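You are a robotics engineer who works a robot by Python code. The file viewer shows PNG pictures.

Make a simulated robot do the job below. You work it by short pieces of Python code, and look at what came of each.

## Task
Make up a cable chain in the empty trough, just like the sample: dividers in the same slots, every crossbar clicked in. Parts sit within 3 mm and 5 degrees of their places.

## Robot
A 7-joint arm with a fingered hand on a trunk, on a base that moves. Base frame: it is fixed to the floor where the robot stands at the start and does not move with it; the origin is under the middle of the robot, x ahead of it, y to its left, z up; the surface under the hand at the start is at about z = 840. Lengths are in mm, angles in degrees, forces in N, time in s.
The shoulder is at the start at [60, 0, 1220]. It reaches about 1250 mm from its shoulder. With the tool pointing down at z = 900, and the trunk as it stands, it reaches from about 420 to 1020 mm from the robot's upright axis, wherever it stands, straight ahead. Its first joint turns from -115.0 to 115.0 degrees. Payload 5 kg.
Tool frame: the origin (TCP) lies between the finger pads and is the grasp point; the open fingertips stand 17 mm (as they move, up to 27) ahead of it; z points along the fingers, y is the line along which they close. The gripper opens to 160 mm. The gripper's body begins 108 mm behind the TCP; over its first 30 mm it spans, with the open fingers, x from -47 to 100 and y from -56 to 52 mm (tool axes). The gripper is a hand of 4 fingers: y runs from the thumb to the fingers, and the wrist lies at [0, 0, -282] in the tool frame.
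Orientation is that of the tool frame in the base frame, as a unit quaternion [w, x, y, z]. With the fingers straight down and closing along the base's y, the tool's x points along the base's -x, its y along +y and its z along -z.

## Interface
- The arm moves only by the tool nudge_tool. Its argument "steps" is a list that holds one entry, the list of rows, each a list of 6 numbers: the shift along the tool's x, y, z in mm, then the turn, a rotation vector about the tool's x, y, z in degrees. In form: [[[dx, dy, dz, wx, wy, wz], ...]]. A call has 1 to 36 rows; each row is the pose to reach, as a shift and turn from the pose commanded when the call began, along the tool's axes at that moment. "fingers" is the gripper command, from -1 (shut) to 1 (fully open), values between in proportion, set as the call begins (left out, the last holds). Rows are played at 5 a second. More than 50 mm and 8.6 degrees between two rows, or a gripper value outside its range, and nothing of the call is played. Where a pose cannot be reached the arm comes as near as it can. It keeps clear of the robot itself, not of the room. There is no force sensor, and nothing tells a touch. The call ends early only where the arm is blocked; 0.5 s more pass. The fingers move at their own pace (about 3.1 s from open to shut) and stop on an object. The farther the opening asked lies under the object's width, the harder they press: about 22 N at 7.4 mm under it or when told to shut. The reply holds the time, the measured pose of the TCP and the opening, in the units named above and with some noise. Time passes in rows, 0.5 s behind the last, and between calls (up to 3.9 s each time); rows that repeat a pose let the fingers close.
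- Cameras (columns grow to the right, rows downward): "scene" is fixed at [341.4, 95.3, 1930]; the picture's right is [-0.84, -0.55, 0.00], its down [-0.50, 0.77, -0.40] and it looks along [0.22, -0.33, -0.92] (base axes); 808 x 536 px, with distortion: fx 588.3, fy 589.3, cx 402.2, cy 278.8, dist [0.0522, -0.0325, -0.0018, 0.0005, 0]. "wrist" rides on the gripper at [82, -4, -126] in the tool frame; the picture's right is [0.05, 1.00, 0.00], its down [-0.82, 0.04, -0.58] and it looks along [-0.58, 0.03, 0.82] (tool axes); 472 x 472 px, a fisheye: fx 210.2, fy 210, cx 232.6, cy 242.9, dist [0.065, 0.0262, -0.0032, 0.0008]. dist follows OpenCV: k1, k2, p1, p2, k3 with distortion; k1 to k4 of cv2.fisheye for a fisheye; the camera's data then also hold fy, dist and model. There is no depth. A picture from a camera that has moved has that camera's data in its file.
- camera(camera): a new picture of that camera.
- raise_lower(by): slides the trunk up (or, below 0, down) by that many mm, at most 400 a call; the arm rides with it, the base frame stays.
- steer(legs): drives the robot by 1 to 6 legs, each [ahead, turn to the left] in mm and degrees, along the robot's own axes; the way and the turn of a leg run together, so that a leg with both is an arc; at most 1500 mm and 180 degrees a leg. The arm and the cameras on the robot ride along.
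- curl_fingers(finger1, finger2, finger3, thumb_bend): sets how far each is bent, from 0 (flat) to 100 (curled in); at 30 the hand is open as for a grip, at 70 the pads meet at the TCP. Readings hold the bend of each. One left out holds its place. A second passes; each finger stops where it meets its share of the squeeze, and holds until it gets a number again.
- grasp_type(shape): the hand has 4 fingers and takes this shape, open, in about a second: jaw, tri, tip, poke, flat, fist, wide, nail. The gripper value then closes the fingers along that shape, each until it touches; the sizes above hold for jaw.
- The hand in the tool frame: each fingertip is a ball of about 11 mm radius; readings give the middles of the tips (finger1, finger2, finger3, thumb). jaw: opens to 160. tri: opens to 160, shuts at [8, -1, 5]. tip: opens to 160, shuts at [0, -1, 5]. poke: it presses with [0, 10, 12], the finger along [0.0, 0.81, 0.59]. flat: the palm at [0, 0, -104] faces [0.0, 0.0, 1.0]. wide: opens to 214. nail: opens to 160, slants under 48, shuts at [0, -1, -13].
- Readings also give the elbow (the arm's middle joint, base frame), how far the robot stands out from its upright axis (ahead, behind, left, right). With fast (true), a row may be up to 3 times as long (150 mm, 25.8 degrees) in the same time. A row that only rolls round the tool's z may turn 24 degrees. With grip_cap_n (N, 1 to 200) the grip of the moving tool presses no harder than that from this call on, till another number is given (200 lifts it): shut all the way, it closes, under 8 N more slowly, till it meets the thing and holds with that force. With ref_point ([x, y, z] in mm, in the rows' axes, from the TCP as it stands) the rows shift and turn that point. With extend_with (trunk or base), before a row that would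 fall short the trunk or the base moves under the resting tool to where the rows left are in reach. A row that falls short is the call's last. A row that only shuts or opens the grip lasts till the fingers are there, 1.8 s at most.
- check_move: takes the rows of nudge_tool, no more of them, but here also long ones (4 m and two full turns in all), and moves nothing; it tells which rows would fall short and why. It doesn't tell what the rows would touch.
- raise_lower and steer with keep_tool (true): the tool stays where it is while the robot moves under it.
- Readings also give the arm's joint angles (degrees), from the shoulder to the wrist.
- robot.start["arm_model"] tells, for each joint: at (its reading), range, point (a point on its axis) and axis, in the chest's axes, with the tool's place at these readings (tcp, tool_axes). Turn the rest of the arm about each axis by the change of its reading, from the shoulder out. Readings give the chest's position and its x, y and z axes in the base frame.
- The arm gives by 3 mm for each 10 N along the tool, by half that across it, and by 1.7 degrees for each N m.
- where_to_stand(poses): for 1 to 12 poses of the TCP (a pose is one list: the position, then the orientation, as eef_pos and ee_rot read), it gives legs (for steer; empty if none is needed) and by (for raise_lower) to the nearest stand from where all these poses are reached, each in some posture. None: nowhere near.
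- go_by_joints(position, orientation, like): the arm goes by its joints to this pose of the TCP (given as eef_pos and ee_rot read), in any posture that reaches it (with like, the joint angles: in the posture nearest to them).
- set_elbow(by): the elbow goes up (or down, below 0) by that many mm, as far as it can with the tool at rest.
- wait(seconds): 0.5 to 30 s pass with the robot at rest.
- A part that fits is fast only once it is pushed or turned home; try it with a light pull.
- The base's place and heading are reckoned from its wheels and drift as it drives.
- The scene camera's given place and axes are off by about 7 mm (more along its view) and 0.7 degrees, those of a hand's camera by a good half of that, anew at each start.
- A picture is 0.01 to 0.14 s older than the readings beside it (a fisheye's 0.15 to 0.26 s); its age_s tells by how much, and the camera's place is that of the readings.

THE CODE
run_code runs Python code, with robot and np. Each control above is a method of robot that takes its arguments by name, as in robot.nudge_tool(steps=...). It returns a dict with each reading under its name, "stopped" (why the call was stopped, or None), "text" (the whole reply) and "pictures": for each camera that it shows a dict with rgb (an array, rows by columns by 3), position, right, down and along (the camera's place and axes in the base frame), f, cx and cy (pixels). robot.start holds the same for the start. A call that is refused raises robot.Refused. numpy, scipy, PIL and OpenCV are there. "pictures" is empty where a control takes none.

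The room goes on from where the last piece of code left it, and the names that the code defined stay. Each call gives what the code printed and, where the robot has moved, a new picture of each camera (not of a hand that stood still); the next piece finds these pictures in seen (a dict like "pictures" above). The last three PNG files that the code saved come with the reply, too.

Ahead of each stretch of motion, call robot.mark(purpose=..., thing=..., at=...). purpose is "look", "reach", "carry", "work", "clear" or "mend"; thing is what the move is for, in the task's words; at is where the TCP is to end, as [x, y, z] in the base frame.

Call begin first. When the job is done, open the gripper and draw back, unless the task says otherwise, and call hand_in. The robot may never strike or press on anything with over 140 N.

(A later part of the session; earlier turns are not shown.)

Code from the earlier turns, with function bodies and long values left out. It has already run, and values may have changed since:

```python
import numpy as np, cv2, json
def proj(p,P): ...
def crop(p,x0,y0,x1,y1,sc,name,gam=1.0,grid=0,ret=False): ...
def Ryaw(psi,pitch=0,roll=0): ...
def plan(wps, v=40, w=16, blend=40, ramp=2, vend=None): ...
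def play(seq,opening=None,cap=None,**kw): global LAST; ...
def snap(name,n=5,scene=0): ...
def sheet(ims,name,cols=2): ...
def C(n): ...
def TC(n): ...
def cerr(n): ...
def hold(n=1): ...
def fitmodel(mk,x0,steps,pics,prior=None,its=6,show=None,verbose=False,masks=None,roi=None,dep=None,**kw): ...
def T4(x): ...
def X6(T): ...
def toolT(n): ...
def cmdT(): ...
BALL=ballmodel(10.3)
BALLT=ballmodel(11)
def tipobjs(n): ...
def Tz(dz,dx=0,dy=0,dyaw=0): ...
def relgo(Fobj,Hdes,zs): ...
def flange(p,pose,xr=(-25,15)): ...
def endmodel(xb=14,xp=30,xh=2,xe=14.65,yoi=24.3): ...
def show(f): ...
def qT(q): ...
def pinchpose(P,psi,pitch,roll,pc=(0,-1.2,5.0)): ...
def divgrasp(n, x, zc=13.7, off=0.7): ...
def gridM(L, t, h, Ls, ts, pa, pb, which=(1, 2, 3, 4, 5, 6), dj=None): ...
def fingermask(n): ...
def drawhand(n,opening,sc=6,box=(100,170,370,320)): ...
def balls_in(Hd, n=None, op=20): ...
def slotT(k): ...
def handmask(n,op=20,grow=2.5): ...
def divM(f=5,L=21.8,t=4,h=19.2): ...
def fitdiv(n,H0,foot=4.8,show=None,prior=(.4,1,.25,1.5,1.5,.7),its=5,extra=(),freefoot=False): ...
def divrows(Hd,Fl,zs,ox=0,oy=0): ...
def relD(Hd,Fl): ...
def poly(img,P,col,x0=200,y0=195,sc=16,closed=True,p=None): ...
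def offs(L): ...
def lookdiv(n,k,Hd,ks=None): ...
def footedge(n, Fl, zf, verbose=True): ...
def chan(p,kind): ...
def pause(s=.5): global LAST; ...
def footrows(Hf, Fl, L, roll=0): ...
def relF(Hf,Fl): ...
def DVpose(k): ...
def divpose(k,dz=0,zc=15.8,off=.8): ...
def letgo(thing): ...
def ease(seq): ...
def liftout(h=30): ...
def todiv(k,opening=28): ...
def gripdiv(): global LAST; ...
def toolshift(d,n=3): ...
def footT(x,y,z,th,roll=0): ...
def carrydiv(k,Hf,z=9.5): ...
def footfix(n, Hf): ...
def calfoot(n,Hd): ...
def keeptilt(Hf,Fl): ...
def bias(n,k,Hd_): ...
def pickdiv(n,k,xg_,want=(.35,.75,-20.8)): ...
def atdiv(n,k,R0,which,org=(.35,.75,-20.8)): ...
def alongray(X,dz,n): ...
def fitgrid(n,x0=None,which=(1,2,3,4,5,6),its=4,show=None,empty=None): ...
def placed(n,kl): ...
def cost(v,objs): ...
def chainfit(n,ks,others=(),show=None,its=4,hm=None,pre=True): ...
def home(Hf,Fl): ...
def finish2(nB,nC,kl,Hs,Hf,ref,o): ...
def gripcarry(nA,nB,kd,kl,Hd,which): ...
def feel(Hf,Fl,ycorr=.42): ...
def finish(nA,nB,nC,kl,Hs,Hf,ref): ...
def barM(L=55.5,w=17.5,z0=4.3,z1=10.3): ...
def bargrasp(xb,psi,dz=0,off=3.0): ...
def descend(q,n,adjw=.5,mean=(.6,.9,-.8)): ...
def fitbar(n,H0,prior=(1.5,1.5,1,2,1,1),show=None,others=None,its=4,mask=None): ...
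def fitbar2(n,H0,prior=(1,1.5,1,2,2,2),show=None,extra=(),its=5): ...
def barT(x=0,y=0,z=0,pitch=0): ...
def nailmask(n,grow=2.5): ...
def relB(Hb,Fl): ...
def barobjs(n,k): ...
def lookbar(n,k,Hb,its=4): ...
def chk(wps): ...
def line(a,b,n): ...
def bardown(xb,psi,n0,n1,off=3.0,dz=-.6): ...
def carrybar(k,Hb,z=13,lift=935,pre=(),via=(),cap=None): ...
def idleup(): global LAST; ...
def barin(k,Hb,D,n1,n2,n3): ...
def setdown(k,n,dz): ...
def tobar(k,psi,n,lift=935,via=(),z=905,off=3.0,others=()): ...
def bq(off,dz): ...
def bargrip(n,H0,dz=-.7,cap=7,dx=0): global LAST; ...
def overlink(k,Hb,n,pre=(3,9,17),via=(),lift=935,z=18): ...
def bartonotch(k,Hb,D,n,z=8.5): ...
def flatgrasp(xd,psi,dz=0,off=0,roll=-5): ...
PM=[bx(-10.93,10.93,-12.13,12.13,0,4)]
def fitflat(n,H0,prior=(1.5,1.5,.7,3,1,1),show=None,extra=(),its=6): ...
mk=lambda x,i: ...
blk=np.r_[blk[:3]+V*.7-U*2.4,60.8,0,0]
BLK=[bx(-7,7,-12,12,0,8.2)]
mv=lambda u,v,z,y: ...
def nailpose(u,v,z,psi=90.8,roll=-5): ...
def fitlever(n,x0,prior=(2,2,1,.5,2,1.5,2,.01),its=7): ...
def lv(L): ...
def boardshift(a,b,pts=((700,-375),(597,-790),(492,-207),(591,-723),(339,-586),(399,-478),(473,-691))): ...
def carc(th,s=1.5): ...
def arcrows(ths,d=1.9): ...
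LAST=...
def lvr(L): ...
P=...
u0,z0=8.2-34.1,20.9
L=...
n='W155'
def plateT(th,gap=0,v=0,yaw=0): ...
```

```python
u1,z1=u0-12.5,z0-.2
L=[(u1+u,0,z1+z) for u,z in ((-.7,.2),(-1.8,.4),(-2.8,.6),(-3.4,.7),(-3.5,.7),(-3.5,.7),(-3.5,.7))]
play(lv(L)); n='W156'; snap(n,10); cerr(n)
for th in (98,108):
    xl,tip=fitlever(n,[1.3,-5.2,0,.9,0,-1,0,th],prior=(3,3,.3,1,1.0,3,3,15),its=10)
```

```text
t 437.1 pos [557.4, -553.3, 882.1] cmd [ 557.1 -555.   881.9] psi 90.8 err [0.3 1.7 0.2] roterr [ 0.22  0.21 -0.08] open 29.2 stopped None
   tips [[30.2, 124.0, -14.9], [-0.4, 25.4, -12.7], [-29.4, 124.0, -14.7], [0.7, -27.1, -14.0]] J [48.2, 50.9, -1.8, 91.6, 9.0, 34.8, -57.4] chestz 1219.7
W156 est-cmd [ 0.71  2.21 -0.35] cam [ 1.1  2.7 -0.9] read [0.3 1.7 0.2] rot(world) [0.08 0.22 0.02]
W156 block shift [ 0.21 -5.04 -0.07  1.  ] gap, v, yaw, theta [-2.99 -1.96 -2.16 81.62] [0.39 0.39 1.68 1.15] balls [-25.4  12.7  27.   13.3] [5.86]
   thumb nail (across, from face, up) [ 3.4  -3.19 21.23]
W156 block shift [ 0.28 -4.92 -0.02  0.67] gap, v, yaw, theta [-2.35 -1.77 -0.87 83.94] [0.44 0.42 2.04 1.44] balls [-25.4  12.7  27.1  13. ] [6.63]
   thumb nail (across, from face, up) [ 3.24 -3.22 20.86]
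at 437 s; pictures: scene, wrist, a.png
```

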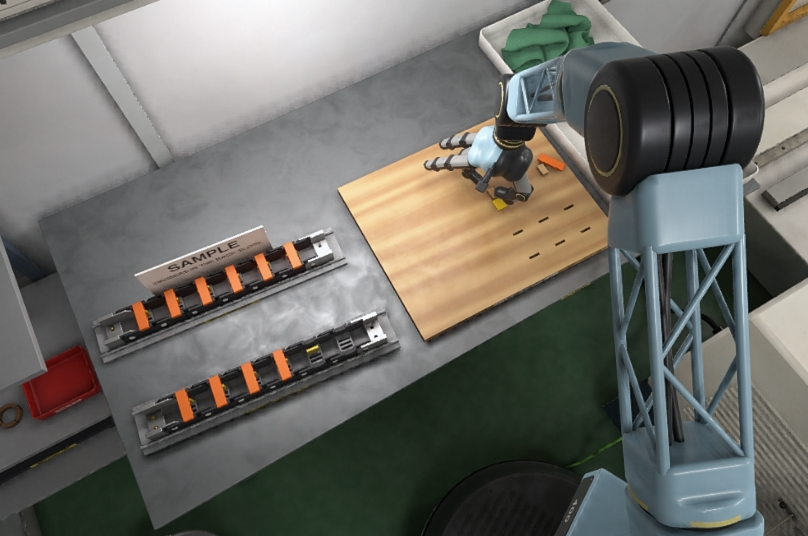

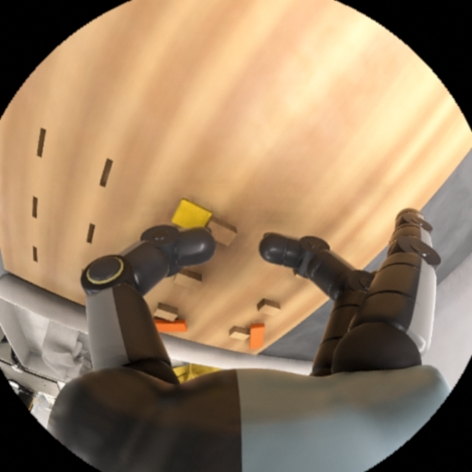

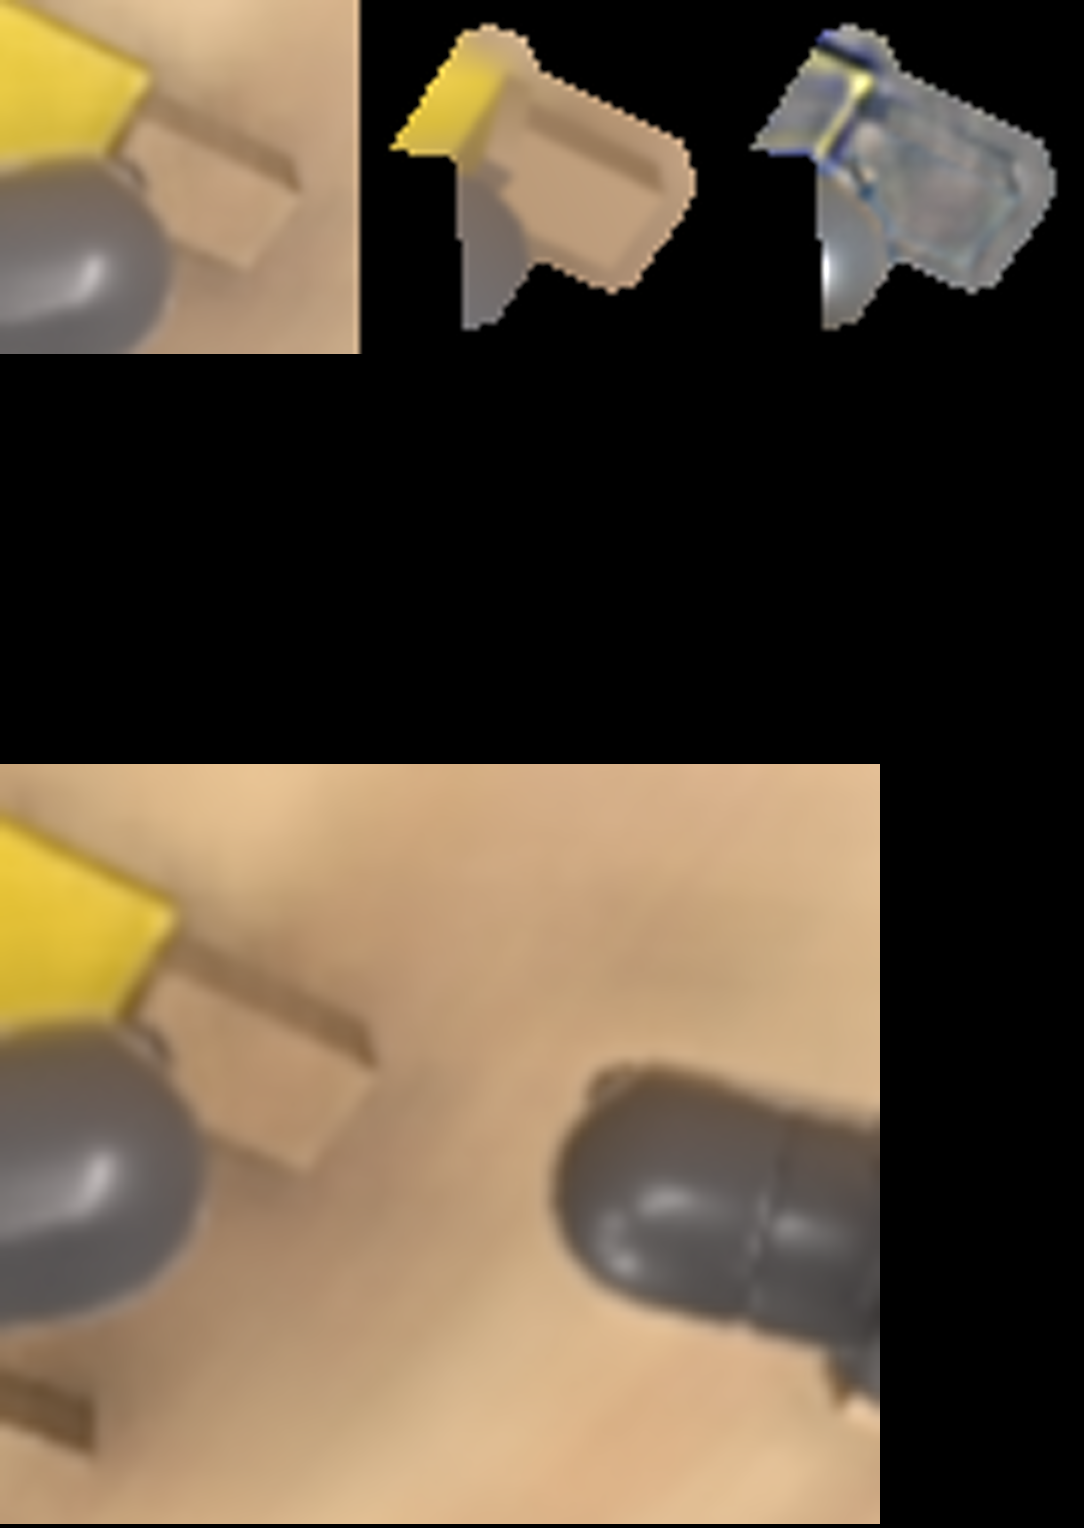

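```python
xl,tip=fitlever('W156',[.5,-5,0,.8,2.5,-1,0,0],prior=(3,3,.3,1,3,3,8,.01),its=10)
BK=T4(blk)@Tz(0,.8,-5.2,.8); Pw=X6(T4(blk)@Tz(0,xl[0],xl[1],xl[3])@plateT(0,xl[4],xl[5],xl[6])); print(Pw.round(2),X6(BK).round(2))
```

```text
W156 block shift [ 0.39 -4.51  0.12  0.4 ] gap, v, yaw, theta [ 1.86 -0.31  0.39  0.  ] [0.3  0.31 0.77 0.01] balls [-25.4  12.7  27.2  11.9] [5.55]
   thumb nail (across, from face, up) [ 3.08 -3.59 19.61]
[ 522.   -547.65  858.4    61.59    0.      0.  ] [ 545.77 -559.8   858.4    61.6     0.      0.  ]
at 437 s; pictures: a.png
```

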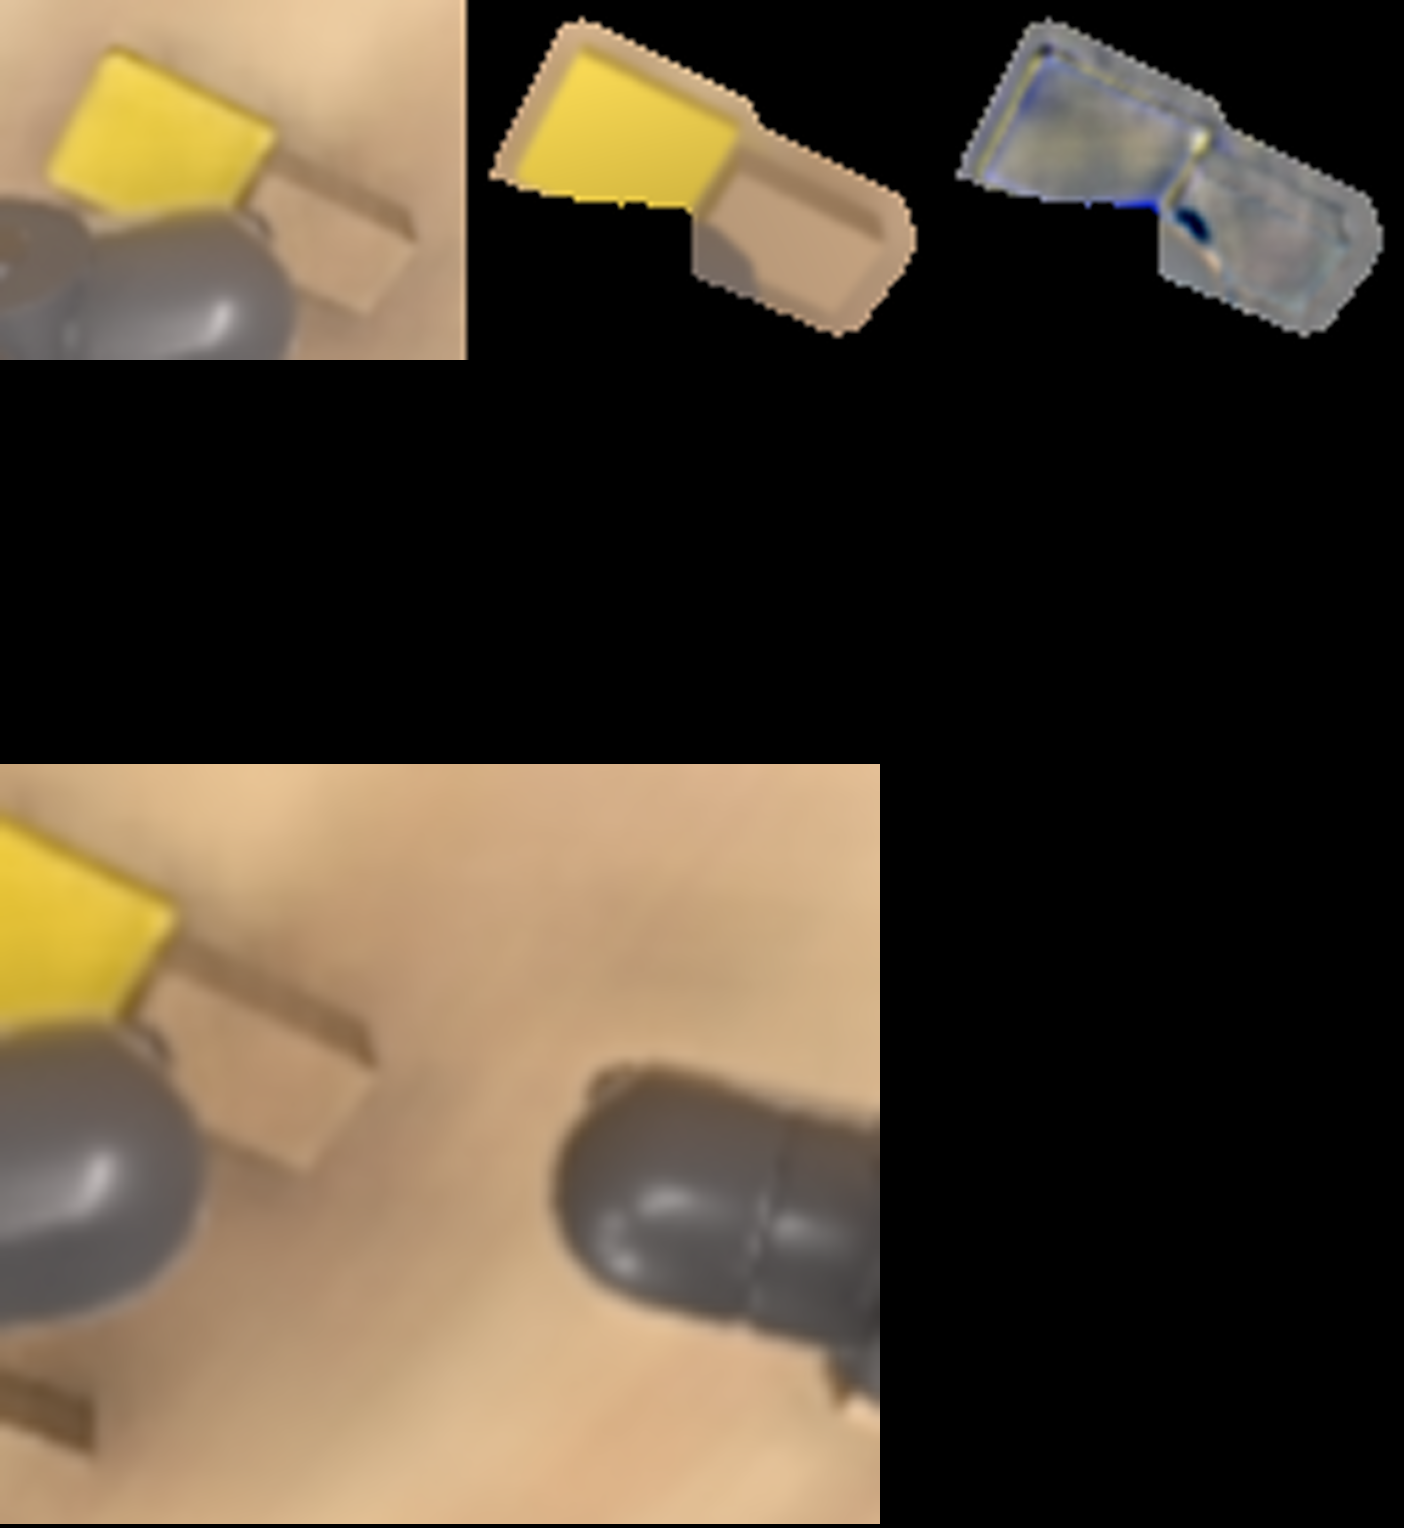

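```python
q=flatgrasp(Pw,151.6,-.3,9.6,roll=-3.4); q[:3]+=1.2*Ryaw(q[3])[:,1]-np.array([.6,1.3,-.8]); print(q)
robot.mark(purpose='mend',thing='divider',at=[round(float(v),1) for v in q[:3]])
p=hold()[0]; m=p+(q-p)*.85; m[2]=876; m[3]=q[3]-3
play(plan([m,q+[0,0,2,0,0,0]],v=12,blend=8,ramp=2)+[q,q,q]); n='W157'; snap(n,10); cerr(n)
H0=X6(np.linalg.inv(toolT(n))@T4(Pw)); Bt=X6(np.linalg.inv(toolT(n))@BK); print(H0.round(2)); H=fitflat(n,H0,extra=[(BLK,Bt)],prior=(2,2,.4,3,.5,.5)); crop(C(n),190,205,300,305,11,'a.png',gam=.8)
```

```text
[ 514.13142506 -542.20850137  859.37639422  151.6           0.           -3.4       ]
t 440.0 pos [515.2, -541.0, 859.2] cmd [ 514.1 -542.2  859.4] psi 151.6 err [ 1.1  1.2 -0.2] roterr [-0.07 -0.19  0.08] open 29.1 stopped None
   tips [[30.2, 124.0, -14.9], [-0.4, 25.4, -12.7], [-29.4, 124.0, -14.7], [0.7, -27.1, -14.0]] J [59.3, 52.2, 11.3, 94.3, -9.7, 35.8, -105.7] chestz 1219.6
W157 est-cmd [ 0.97  2.46 -0.27] cam [ 0.9  3.7 -0.4] read [ 1.1  1.2 -0.2] rot(world) [-0.01 -0.24 -0.14]
[ -9.83   3.69  -0.52 -89.87   3.5    0.22]
W157 plate [-11.79   2.97  -0.99 -90.36   3.61   0.46] [0.27 0.1  0.3  0.49 0.46 0.44] balls [-25.4  12.7  26.3  15.1] [6.97]
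at 440 s; pictures: scene, wrist, a.png
```

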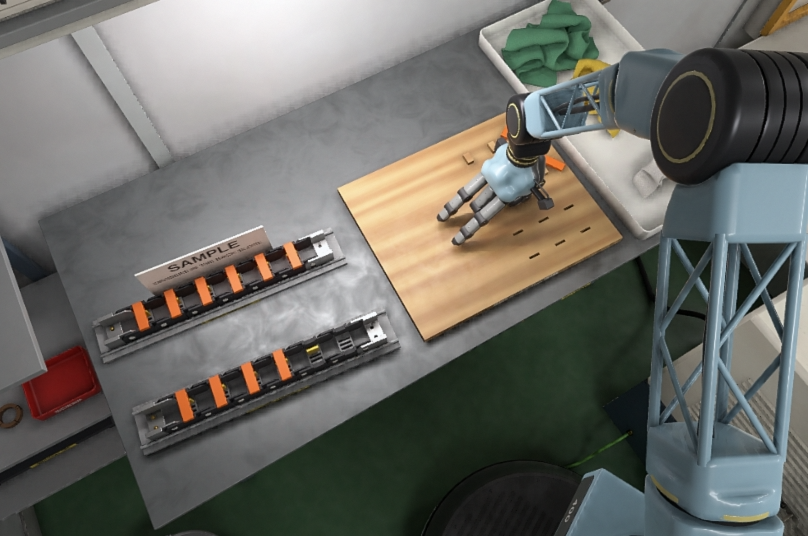

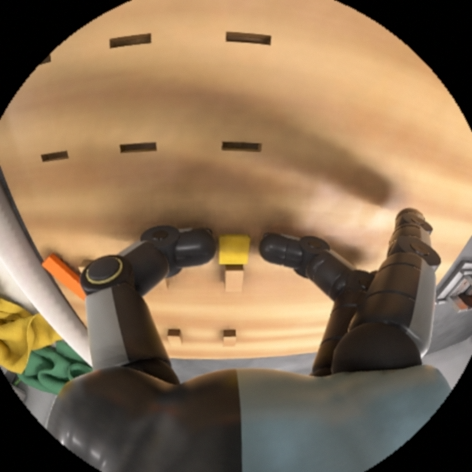

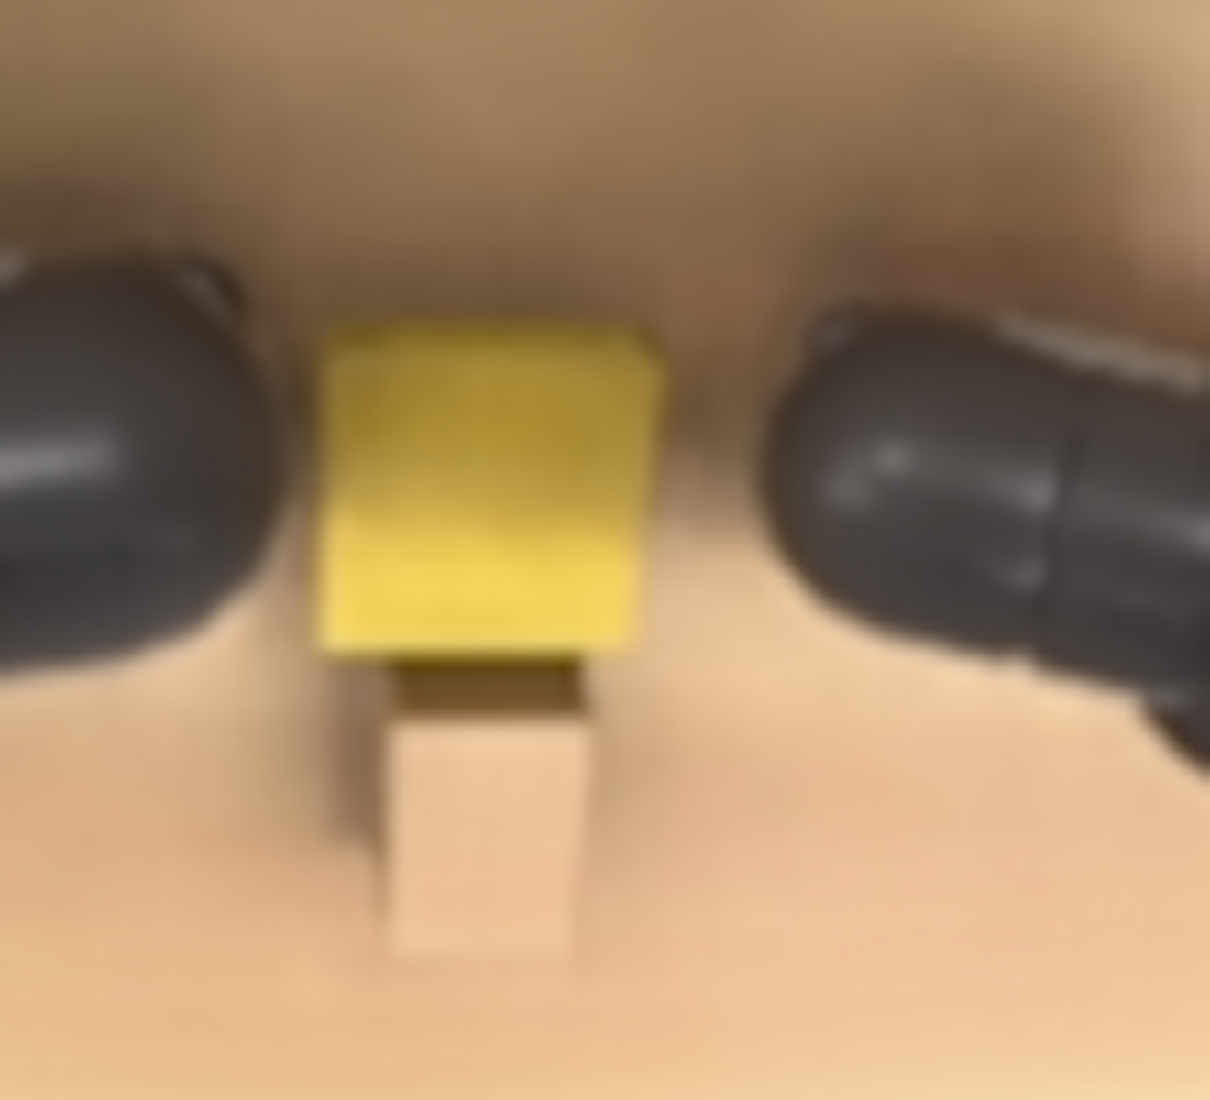

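```python
q0=hold()[0].copy(); ux=cmdT()[:3,0]
a=q0+np.r_[-2.0*ux+[0,0,-.3],0,0,0]; b=q0+np.r_[-2.1*ux+[0,0,-1.3],0,0,0]
play([a,b]); b2=b+[0,0,-.2,0,0,.3]; b3=b+[0,0,-.3,0,0,.6]
play([b+[0,0,-.1,0,0,1.2],b+[0,0,-.3,0,0,.2]],opening=0,cap=5); print(LAST['bend'])
if LAST['opening']>16.3: pause(.5); print(LAST['bend'])
LAST=robot.curl_fingers(finger1=0,finger3=0); print(LAST['bend'],LAST['fingertips'])
n='W158'; snap(n,10); cerr(n); Bt=X6(np.linalg.inv(toolT(n))@BK); H=fitflat(n,np.array([-9.5,3,-.3,-90.3,3.3,0]),extra=[(BLK,Bt)],prior=(2,2,.4,3,1,1)); crop(C(n),190,205,300,305,11,'a.png',gam=.8)
```

```text
t 440.9 pos [516.9, -542.7, 857.1] cmd [ 516.  -543.2  858.1] psi 151.6 err [ 0.9  0.5 -1. ] roterr [-0.07 -0.19  0.08] open 28.7 stopped None
   tips [[30.2, 124.0, -14.9], [-0.4, 25.4, -12.7], [-29.4, 124.0, -14.7], [0.5, -25.9, -13.6]] J [59.2, 52.4, 11.3, 93.9, -9.7, 35.9, -105.7] chestz 1219.7
t 441.8 pos [517.2, -543.1, 857.2] cmd [ 516.  -543.2  857.8] psi 151.6 err [ 1.2  0.1 -0.6] roterr [ 0.17 -0.3   0.08] open 14.4 stopped None
   tips [[30.2, 124.0, -14.9], [0.5, 16.5, -11.2], [-29.4, 124.0, -14.7], [0.3, -21.4, -13.4]] J [58.9, 52.2, 11.0, 94.1, -10.0, 35.5, -105.4] chestz 1219.6
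[2.0, 72.0, 2.0, 57.0]
[0.0, 72.0, 1.0, 56.0] [[30.0, 126.1, -16.4], [0.0, 15.6, -12.0], [-30.5, 125.1, -16.3], [0.3, -21.4, -13.4]]
W158 est-cmd [ 0.67  1.24 -1.08] cam [ 0.1  2.5 -1.1] read [ 1.2  0.  -1.1] rot(world) [-0.34 -0.23 -0.11]
W158 plate [-10.79   2.46  -0.21 -92.61   2.92   1.5 ] [0.24 0.26 0.18 1.17 0.71 0.72] balls [-16.1  11.9  20.2  14.1] [7.47]
at 443 s; pictures: scene, wrist, a.png
```

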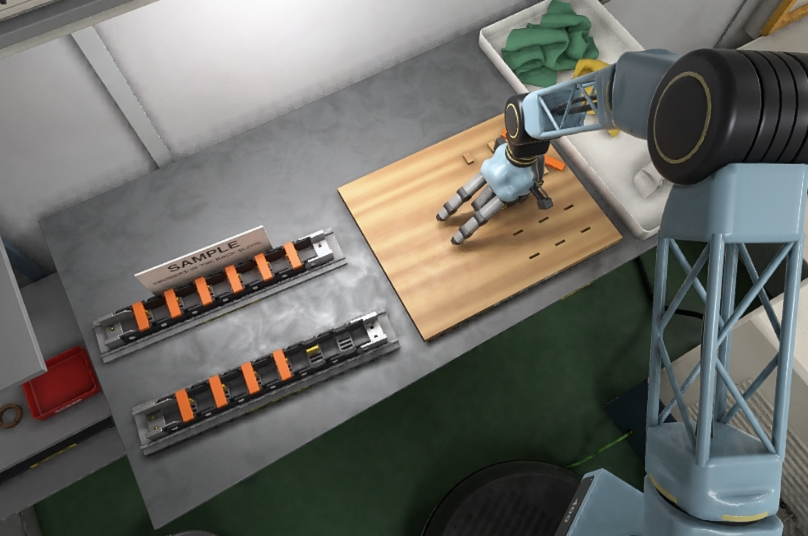

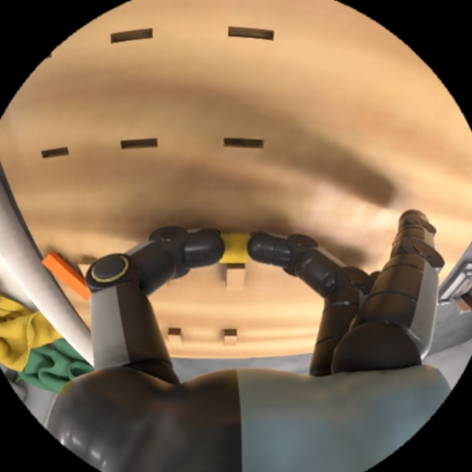

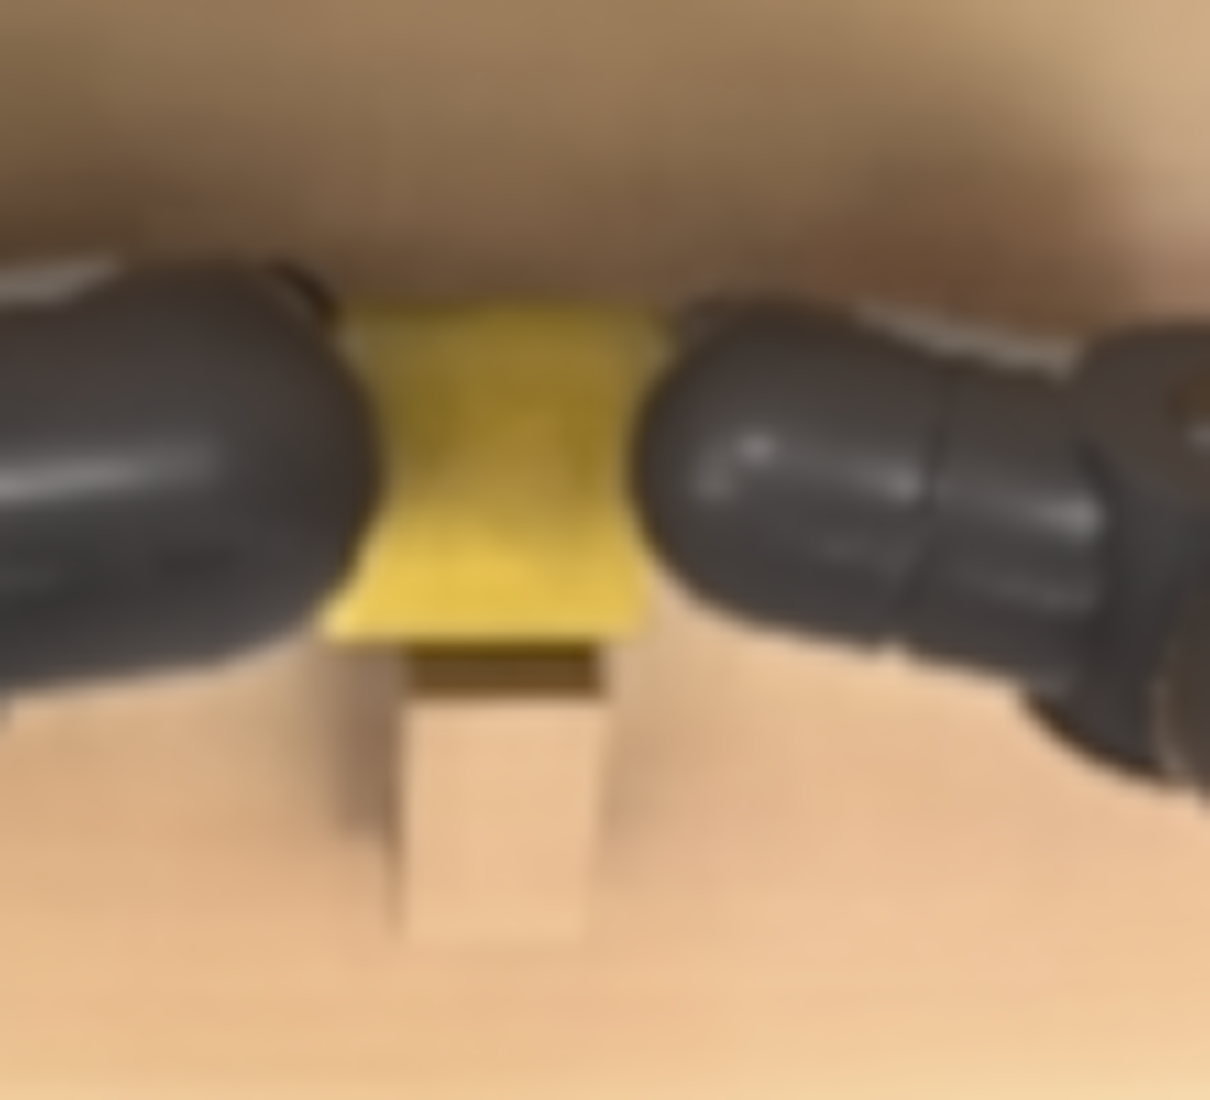

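```python
xl,tip=fitlever('W158',[.8,-5.2,0,.8,2.2,-1,0,0],prior=(3,3,.3,1,3,3,4,.01),its=8)
gap=xl[4]; Q1=hold()[0].copy(); U1=np.r_[BK[:2,1],0]; V1=np.r_[BK[:2,0],0]
def pv(L): return [Q1+np.r_[U1*u+V1*v+[0,0,z],0,0,0] for u,v,z in L]
def parc(th,rho,s=1.0):
    a=np.radians(th); return np.array([4*np.sin(a)+rho*np.cos(a)-s*np.sin(a),rho*np.sin(a)+s*np.cos(a)])
L=[(-.3,0,1.2),(-gap*.7,0,1.6),(-gap-.8,0,1.7)]
for th,dr in ((4,.6),(10,1.2),(17,1.6),(24,1.9),(31,2.1),(37,2.2),(40,2.2),(40,2.2),(40,2.2)):
    w=parc(th,20.5-dr)-parc(0,20.5); L.append((-gap-.8+w[0],0,1.7+w[1]))
print(np.round(L,1).tolist())
robot.mark(purpose='mend',thing='divider',at=[round(float(v),1) for v in pv([(-gap-19,0,20)])[0][:3]])
play(pv(L)); n='W159'; snap(n,10); cerr(n); crop(C(n),190,195,300,295,11,'b.png',gam=.8)
for th in (10,38): xl,tip=fitlever(n,[.8,-5.2,0,.8,0,-1,0,th],prior=(3,3,.3,1,1,3,3,20),its=10)
```

```text
W158 block shift [ 1.64 -5.61 -0.25  1.28] gap, v, yaw, theta [ 2.02 -1.76  0.89  0.  ] [0.11 0.27 0.79 0.01] balls [-16.1  12.   20.1  14. ] [6.76]
   thumb nail (across, from face, up) [-10.52  22.62  -1.75]
[[-0.3, 0.0, 1.2], [-1.4, 0.0, 1.6], [-2.8, 0.0, 1.7], [-3.3, 0.0, 3.1], [-3.8, 0.0, 5.0], [-4.4, 0.0, 7.2], [-5.1, 0.0, 9.2], [-6.0, 0.0, 11.0], [-6.9, 0.0, 12.5], [-7.4, 0.0, 13.2], [-7.4, 0.0, 13.2], [-7.4, 0.0, 13.2]]
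t 446.0 pos [521.8, -546.3, 869.8] cmd [ 522.5 -546.7  871. ] psi 151.6 err [-0.7  0.4 -1.2] roterr [ 0.17 -0.3  -0.03] open 135.7 stopped None
   tips [[30.0, 126.1, -16.4], [0.0, 15.6, -12.0], [-30.5, 125.1, -16.3], [0.3, -21.4, -13.4]] J [58.8, 51.6, 11.3, 93.3, -9.8, 36.9, -105.3] chestz 1219.6
W159 est-cmd [-0.28  1.51 -1.16] cam [ 0.1  2.6 -1.1] read [-0.7  0.4 -1.2] rot(world) [-0.27 -0.24 -0.04]
W159 block shift [ 0.8  -6.76 -0.    0.87] gap, v, yaw, theta [-0.83 -0.8  -0.46 13.79] [0.49 0.5  1.38 1.52] balls [-16.1  11.6  20.7  13.8] [7.54]
   thumb nail (across, from face, up) [-10.7   17.27  10.89]
W159 block shift [ 0.8  -6.7  -0.04  0.99] gap, v, yaw, theta [-1.79  0.08  0.95 32.15] [0.36 0.96 1.92 1.37] balls [-16.   12.2  20.6  14.1] [5.71]
   thumb nail (across, from face, up) [-10.58  17.23  11.27]
at 446 s; pictures: scene, wrist, b.png, a.png
```

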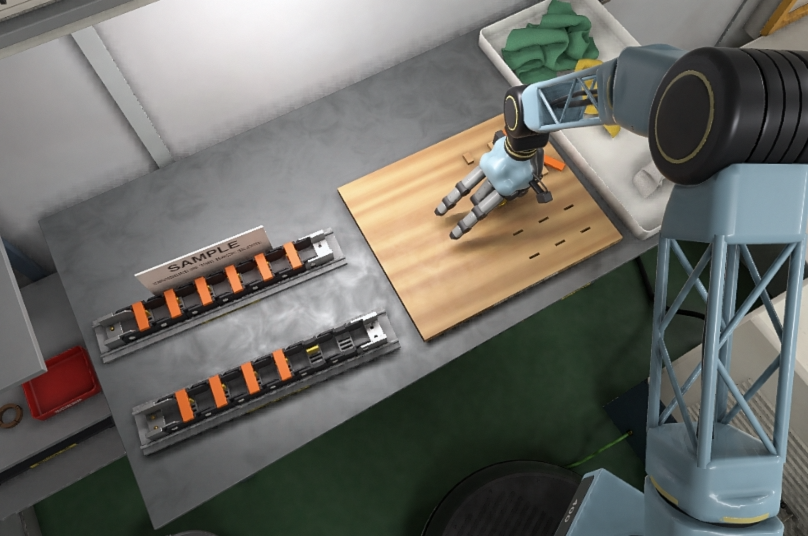

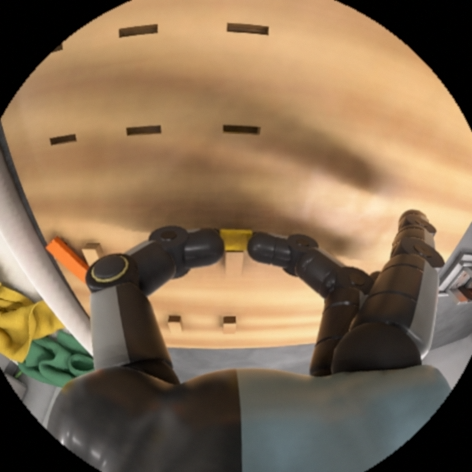

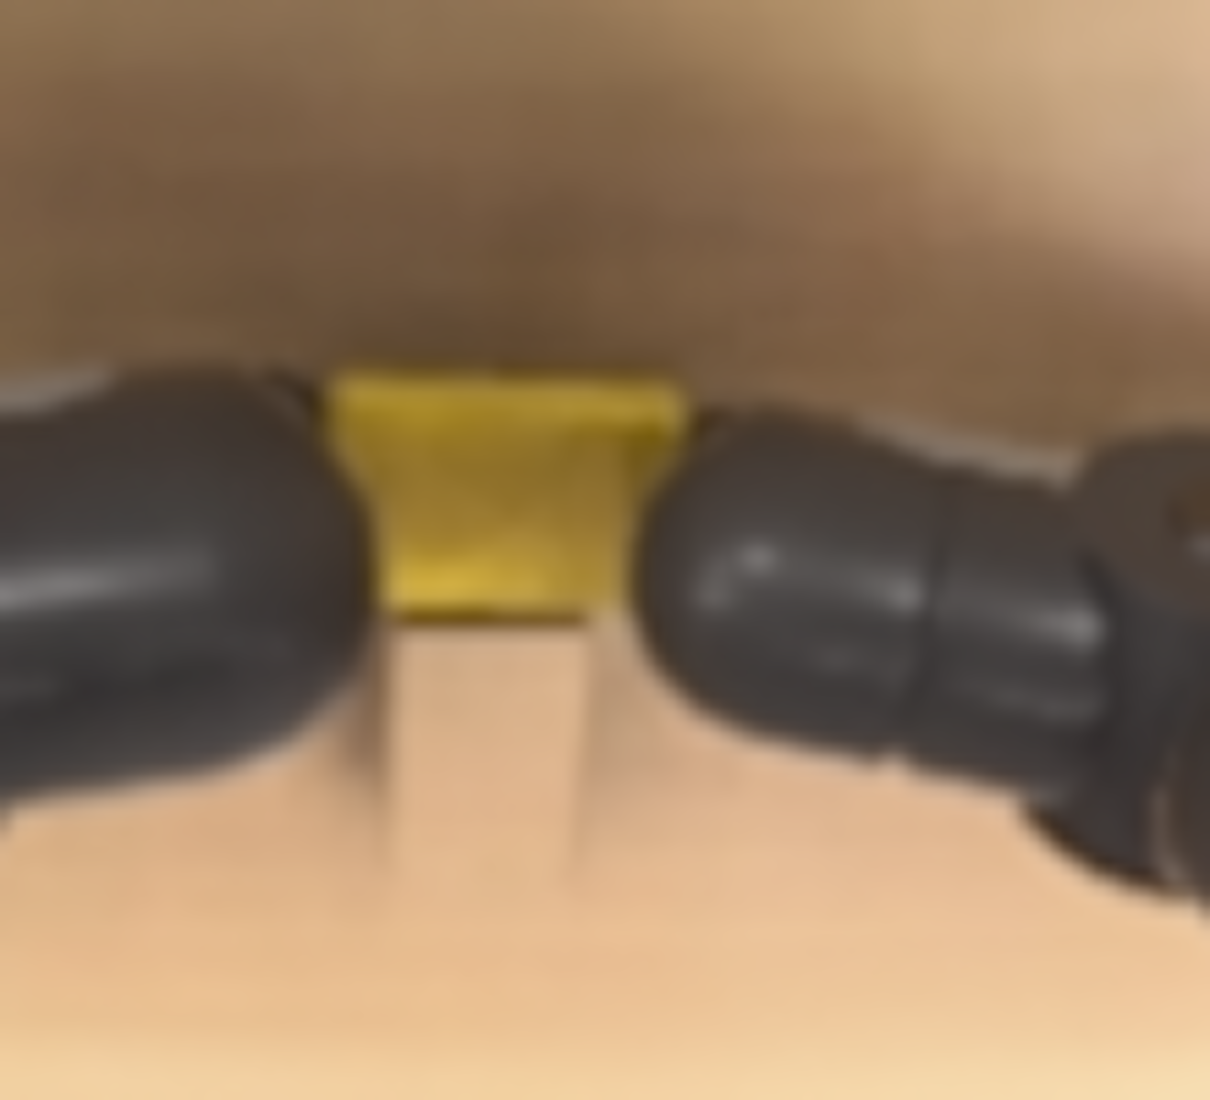

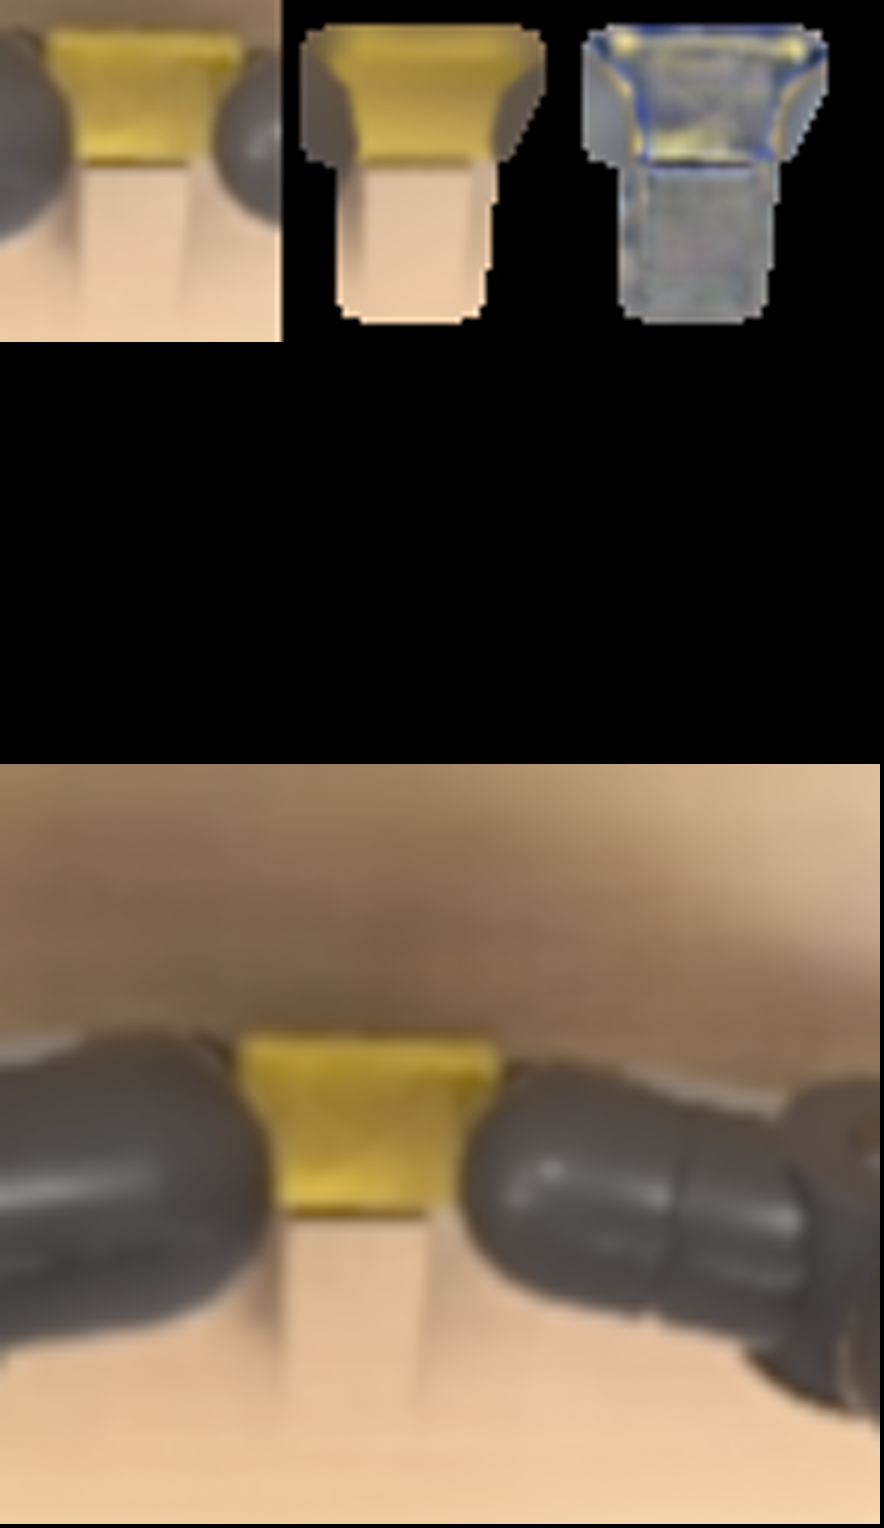

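```python
def fitpiv(n,x0,prior=(2,2,.3,1,.3,2,2,15,4),its=10,ball0=None):
    Ti=np.linalg.inv(toolT(n)); tb=tipobjs(n); b0=np.r_[tb[0][1][1:3],tb[1][1][1:3]] if ball0 is None else np.array(ball0)
    def mk(x,i):
        Bk=Ti@T4(blk)@Tz(x[2],x[0],x[1],x[3])
        return [(BLK,X6(Bk)),(PM,X6(Bk@Tz(x[8])@plateT(x[7],x[4],x[5],x[6]))),(BALL,np.r_[0,x[9:11],0,0,0]),(BALLT,np.r_[0,x[11:13],0,0,0])]
    sh=[]; m=nailmask(n,1.5); p=TC(n); mb=np.zeros((472,472),np.uint8); cv2.fillConvexPoly(mb,np.round(proj(p,np.array([[30,-14,12],[30,19,12],[-30,19,12],[-30,-14,12.]]))).astype(np.int32),1); m=m&(mb==0)
    x,sd,rms=fitmodel(mk,np.r_[x0,b0],[.4,.4,.5,1,.4,.4,1,2,.5,.3,.5,.3,.5],[p],prior=list(prior)+[1,1.5,1,1.5],its=its,show=sh,sig=.75,masks=[m],roi=lambda x,i:mk(x,i)[:2])
    O=mk(x,0); Bk=T4(O[0][1]); Hp=T4(O[1][1]); tcp=np.linalg.inv(Bk)@[0,2.5,0,1]; inp=np.linalg.inv(Hp)@[0,2.5,0,1]
    print(n,'block shift',x[:4].round(2),'gap, v, yaw, theta, lift',x[4:9].round(2),sd[4:9].round(2),'balls',x[9:13].round(1),rms)
    print('   pinch rel. block (across, from face, up)',(tcp[:3]-[0,12,0]).round(2),'in plate (across, from foot, from underside)',(inp[:3]+[0,12.13,0]).round(2))
    sheet(sh+[crop(C(n),190,195,300,290,8,None,gam=.7,ret=True)],'a.png',1); return x[:9],Hp
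for th,li in ((15,4),(25,2.5),(35,1)): xp,Hp4=fitpiv('W159',[.8,-6.7,0,.9,0,-.8,0,th,li],ball0=[-16,12,20.5,14])
```

```text
W159 block shift [ 0.71 -6.25 -0.03  1.02] gap, v, yaw, theta, lift [ 0.09 -0.15  0.34 24.8   2.75] [0.26 0.35 0.86 0.57 0.4 ] balls [-16.1  12.   20.6  14.7] [4.42]
   pinch rel. block (across, from face, up) [-0.66 16.75 11.35] in plate (across, from foot, from underside) [-0.42 17.2   1.51]
W159 block shift [ 0.73 -6.3   0.02  0.94] gap, v, yaw, theta, lift [ 0.07 -0.45 -0.01 24.95  2.56] [0.27 0.36 0.82 0.56 0.39] balls [-16.1  12.3  20.6  14.4] [4.41]
   pinch rel. block (across, from face, up) [-0.72 16.79 11.3 ] in plate (across, from foot, from underside) [-0.28 17.31  1.58]
W159 block shift [ 0.78 -6.3  -0.02  0.92] gap, v, yaw, theta, lift [ 0.02 -0.34  0.28 33.18  2.64] [0.29 0.72 1.16 1.06 0.46] balls [-16.1  12.3  20.6  14.2] [5.02]
   pinch rel. block (across, from face, up) [-0.78 16.79 11.34] in plate (across, from foot, from underside) [-0.36 16.97 -0.71]
at 446 s; pictures: a.png
```

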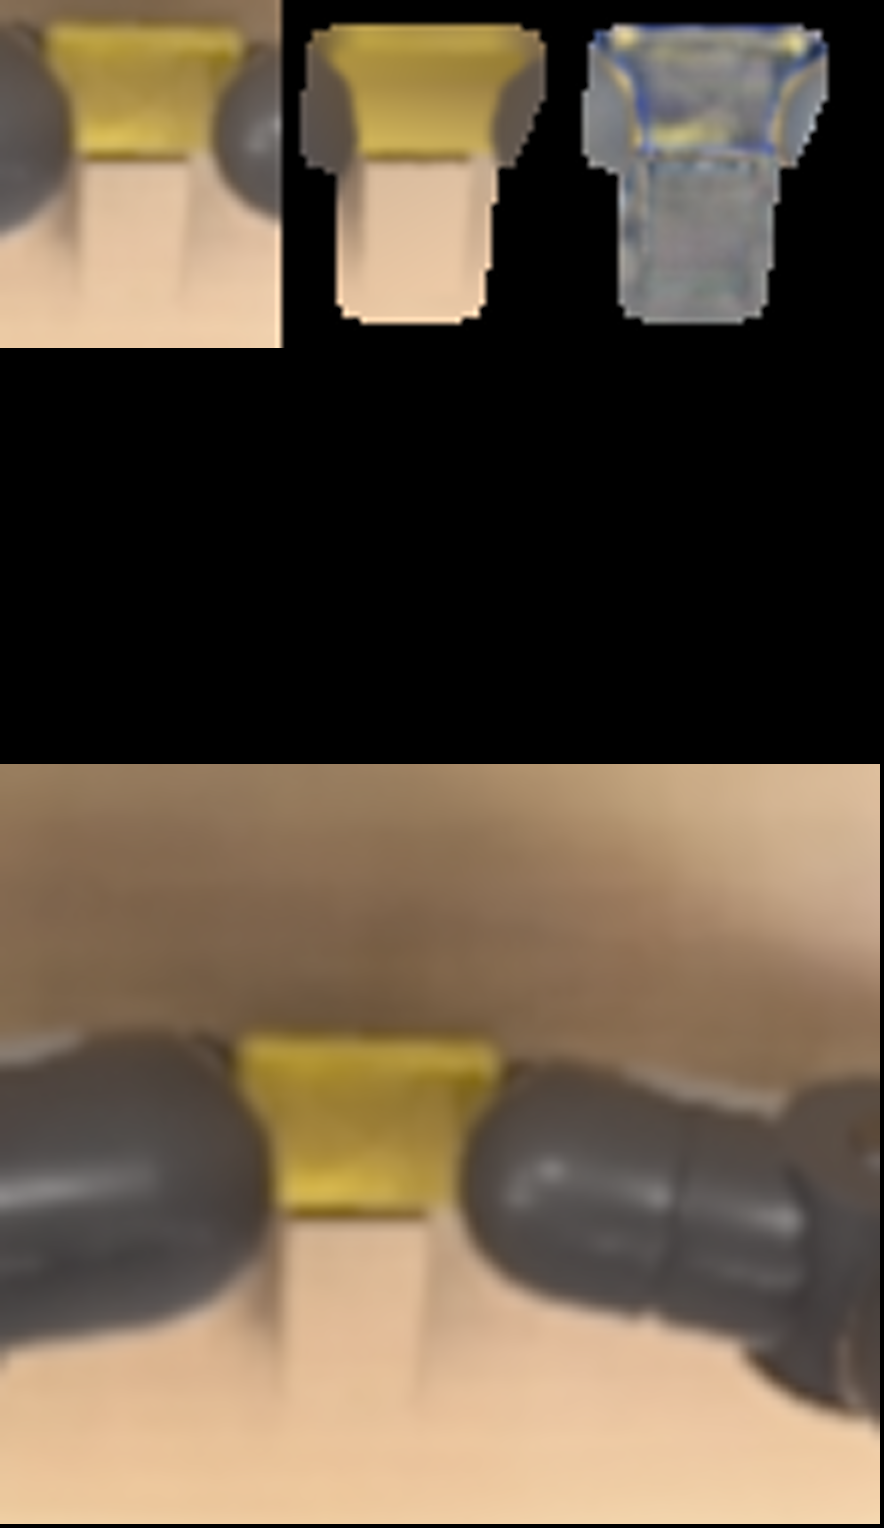

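```python
Q1=hold()[0].copy()
P=[(16.3,12.2),(15.4,13.7),(14.1,15.6),(12.4,17.6),(10.1,19.3),(7.7,20.4),(5.3,21),(3.6,21.2),(2.9,21.2),(2.8,21.2),(2.8,21.2),(2.8,21.2)]
play(pv([(u-16.8,0,z-11.3) for u,z in P])); n='W160'; snap(n,10); cerr(n); crop(C(n),190,195,300,295,11,'b.png',gam=.8)
for th,li in ((80,4),(89,2)): xp,Hp4=fitpiv(n,[.8,-6.5,0,.9,0,-.5,0,th,li],ball0=[-16,12,20.5,14])
```

```text
t 448.5 pos [534.1, -551.9, 879.5] cmd [ 534.8 -553.4  880.9] psi 151.6 err [-0.7  1.5 -1.4] roterr [ 0.17 -0.3  -0.03] open 135.7 stopped None
   tips [[30.0, 126.1, -16.4], [0.0, 15.6, -12.0], [-30.5, 125.1, -16.3], [0.3, -21.4, -13.4]] J [58.4, 51.8, 11.5, 91.1, -9.7, 38.9, -105.1] chestz 1219.6
W160 est-cmd [-0.01  2.1  -1.04] cam [ 0.7  2.7 -0.7] read [-0.7  1.5 -1.4] rot(world) [-0.26 -0.25 -0.02]
W160 block shift [ 1.88 -6.41 -0.04  0.71] gap, v, yaw, theta, lift [-0.05 -0.58 -0.92 78.9   4.28] [0.29 0.74 1.27 1.2  1.02] balls [-16.3  12.4  20.5  14.5] [7.72]
   pinch rel. block (across, from face, up) [-1.31  2.96 21.38] in plate (across, from foot, from underside) [-0.78 16.6   4.21]
W160 block shift [ 1.25 -6.27 -0.03  0.77] gap, v, yaw, theta, lift [-0.07  0.21 -0.34 79.78  3.83] [0.29 0.52 1.27 1.11 0.98] balls [-16.4  12.2  20.5  14.8] [7.5]
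   pinch rel. block (across, from face, up) [-0.67  2.81 21.36] in plate (across, from foot, from underside) [-0.89 17.07  4.16]
at 449 s; pictures: scene, wrist, b.png, a.png
```

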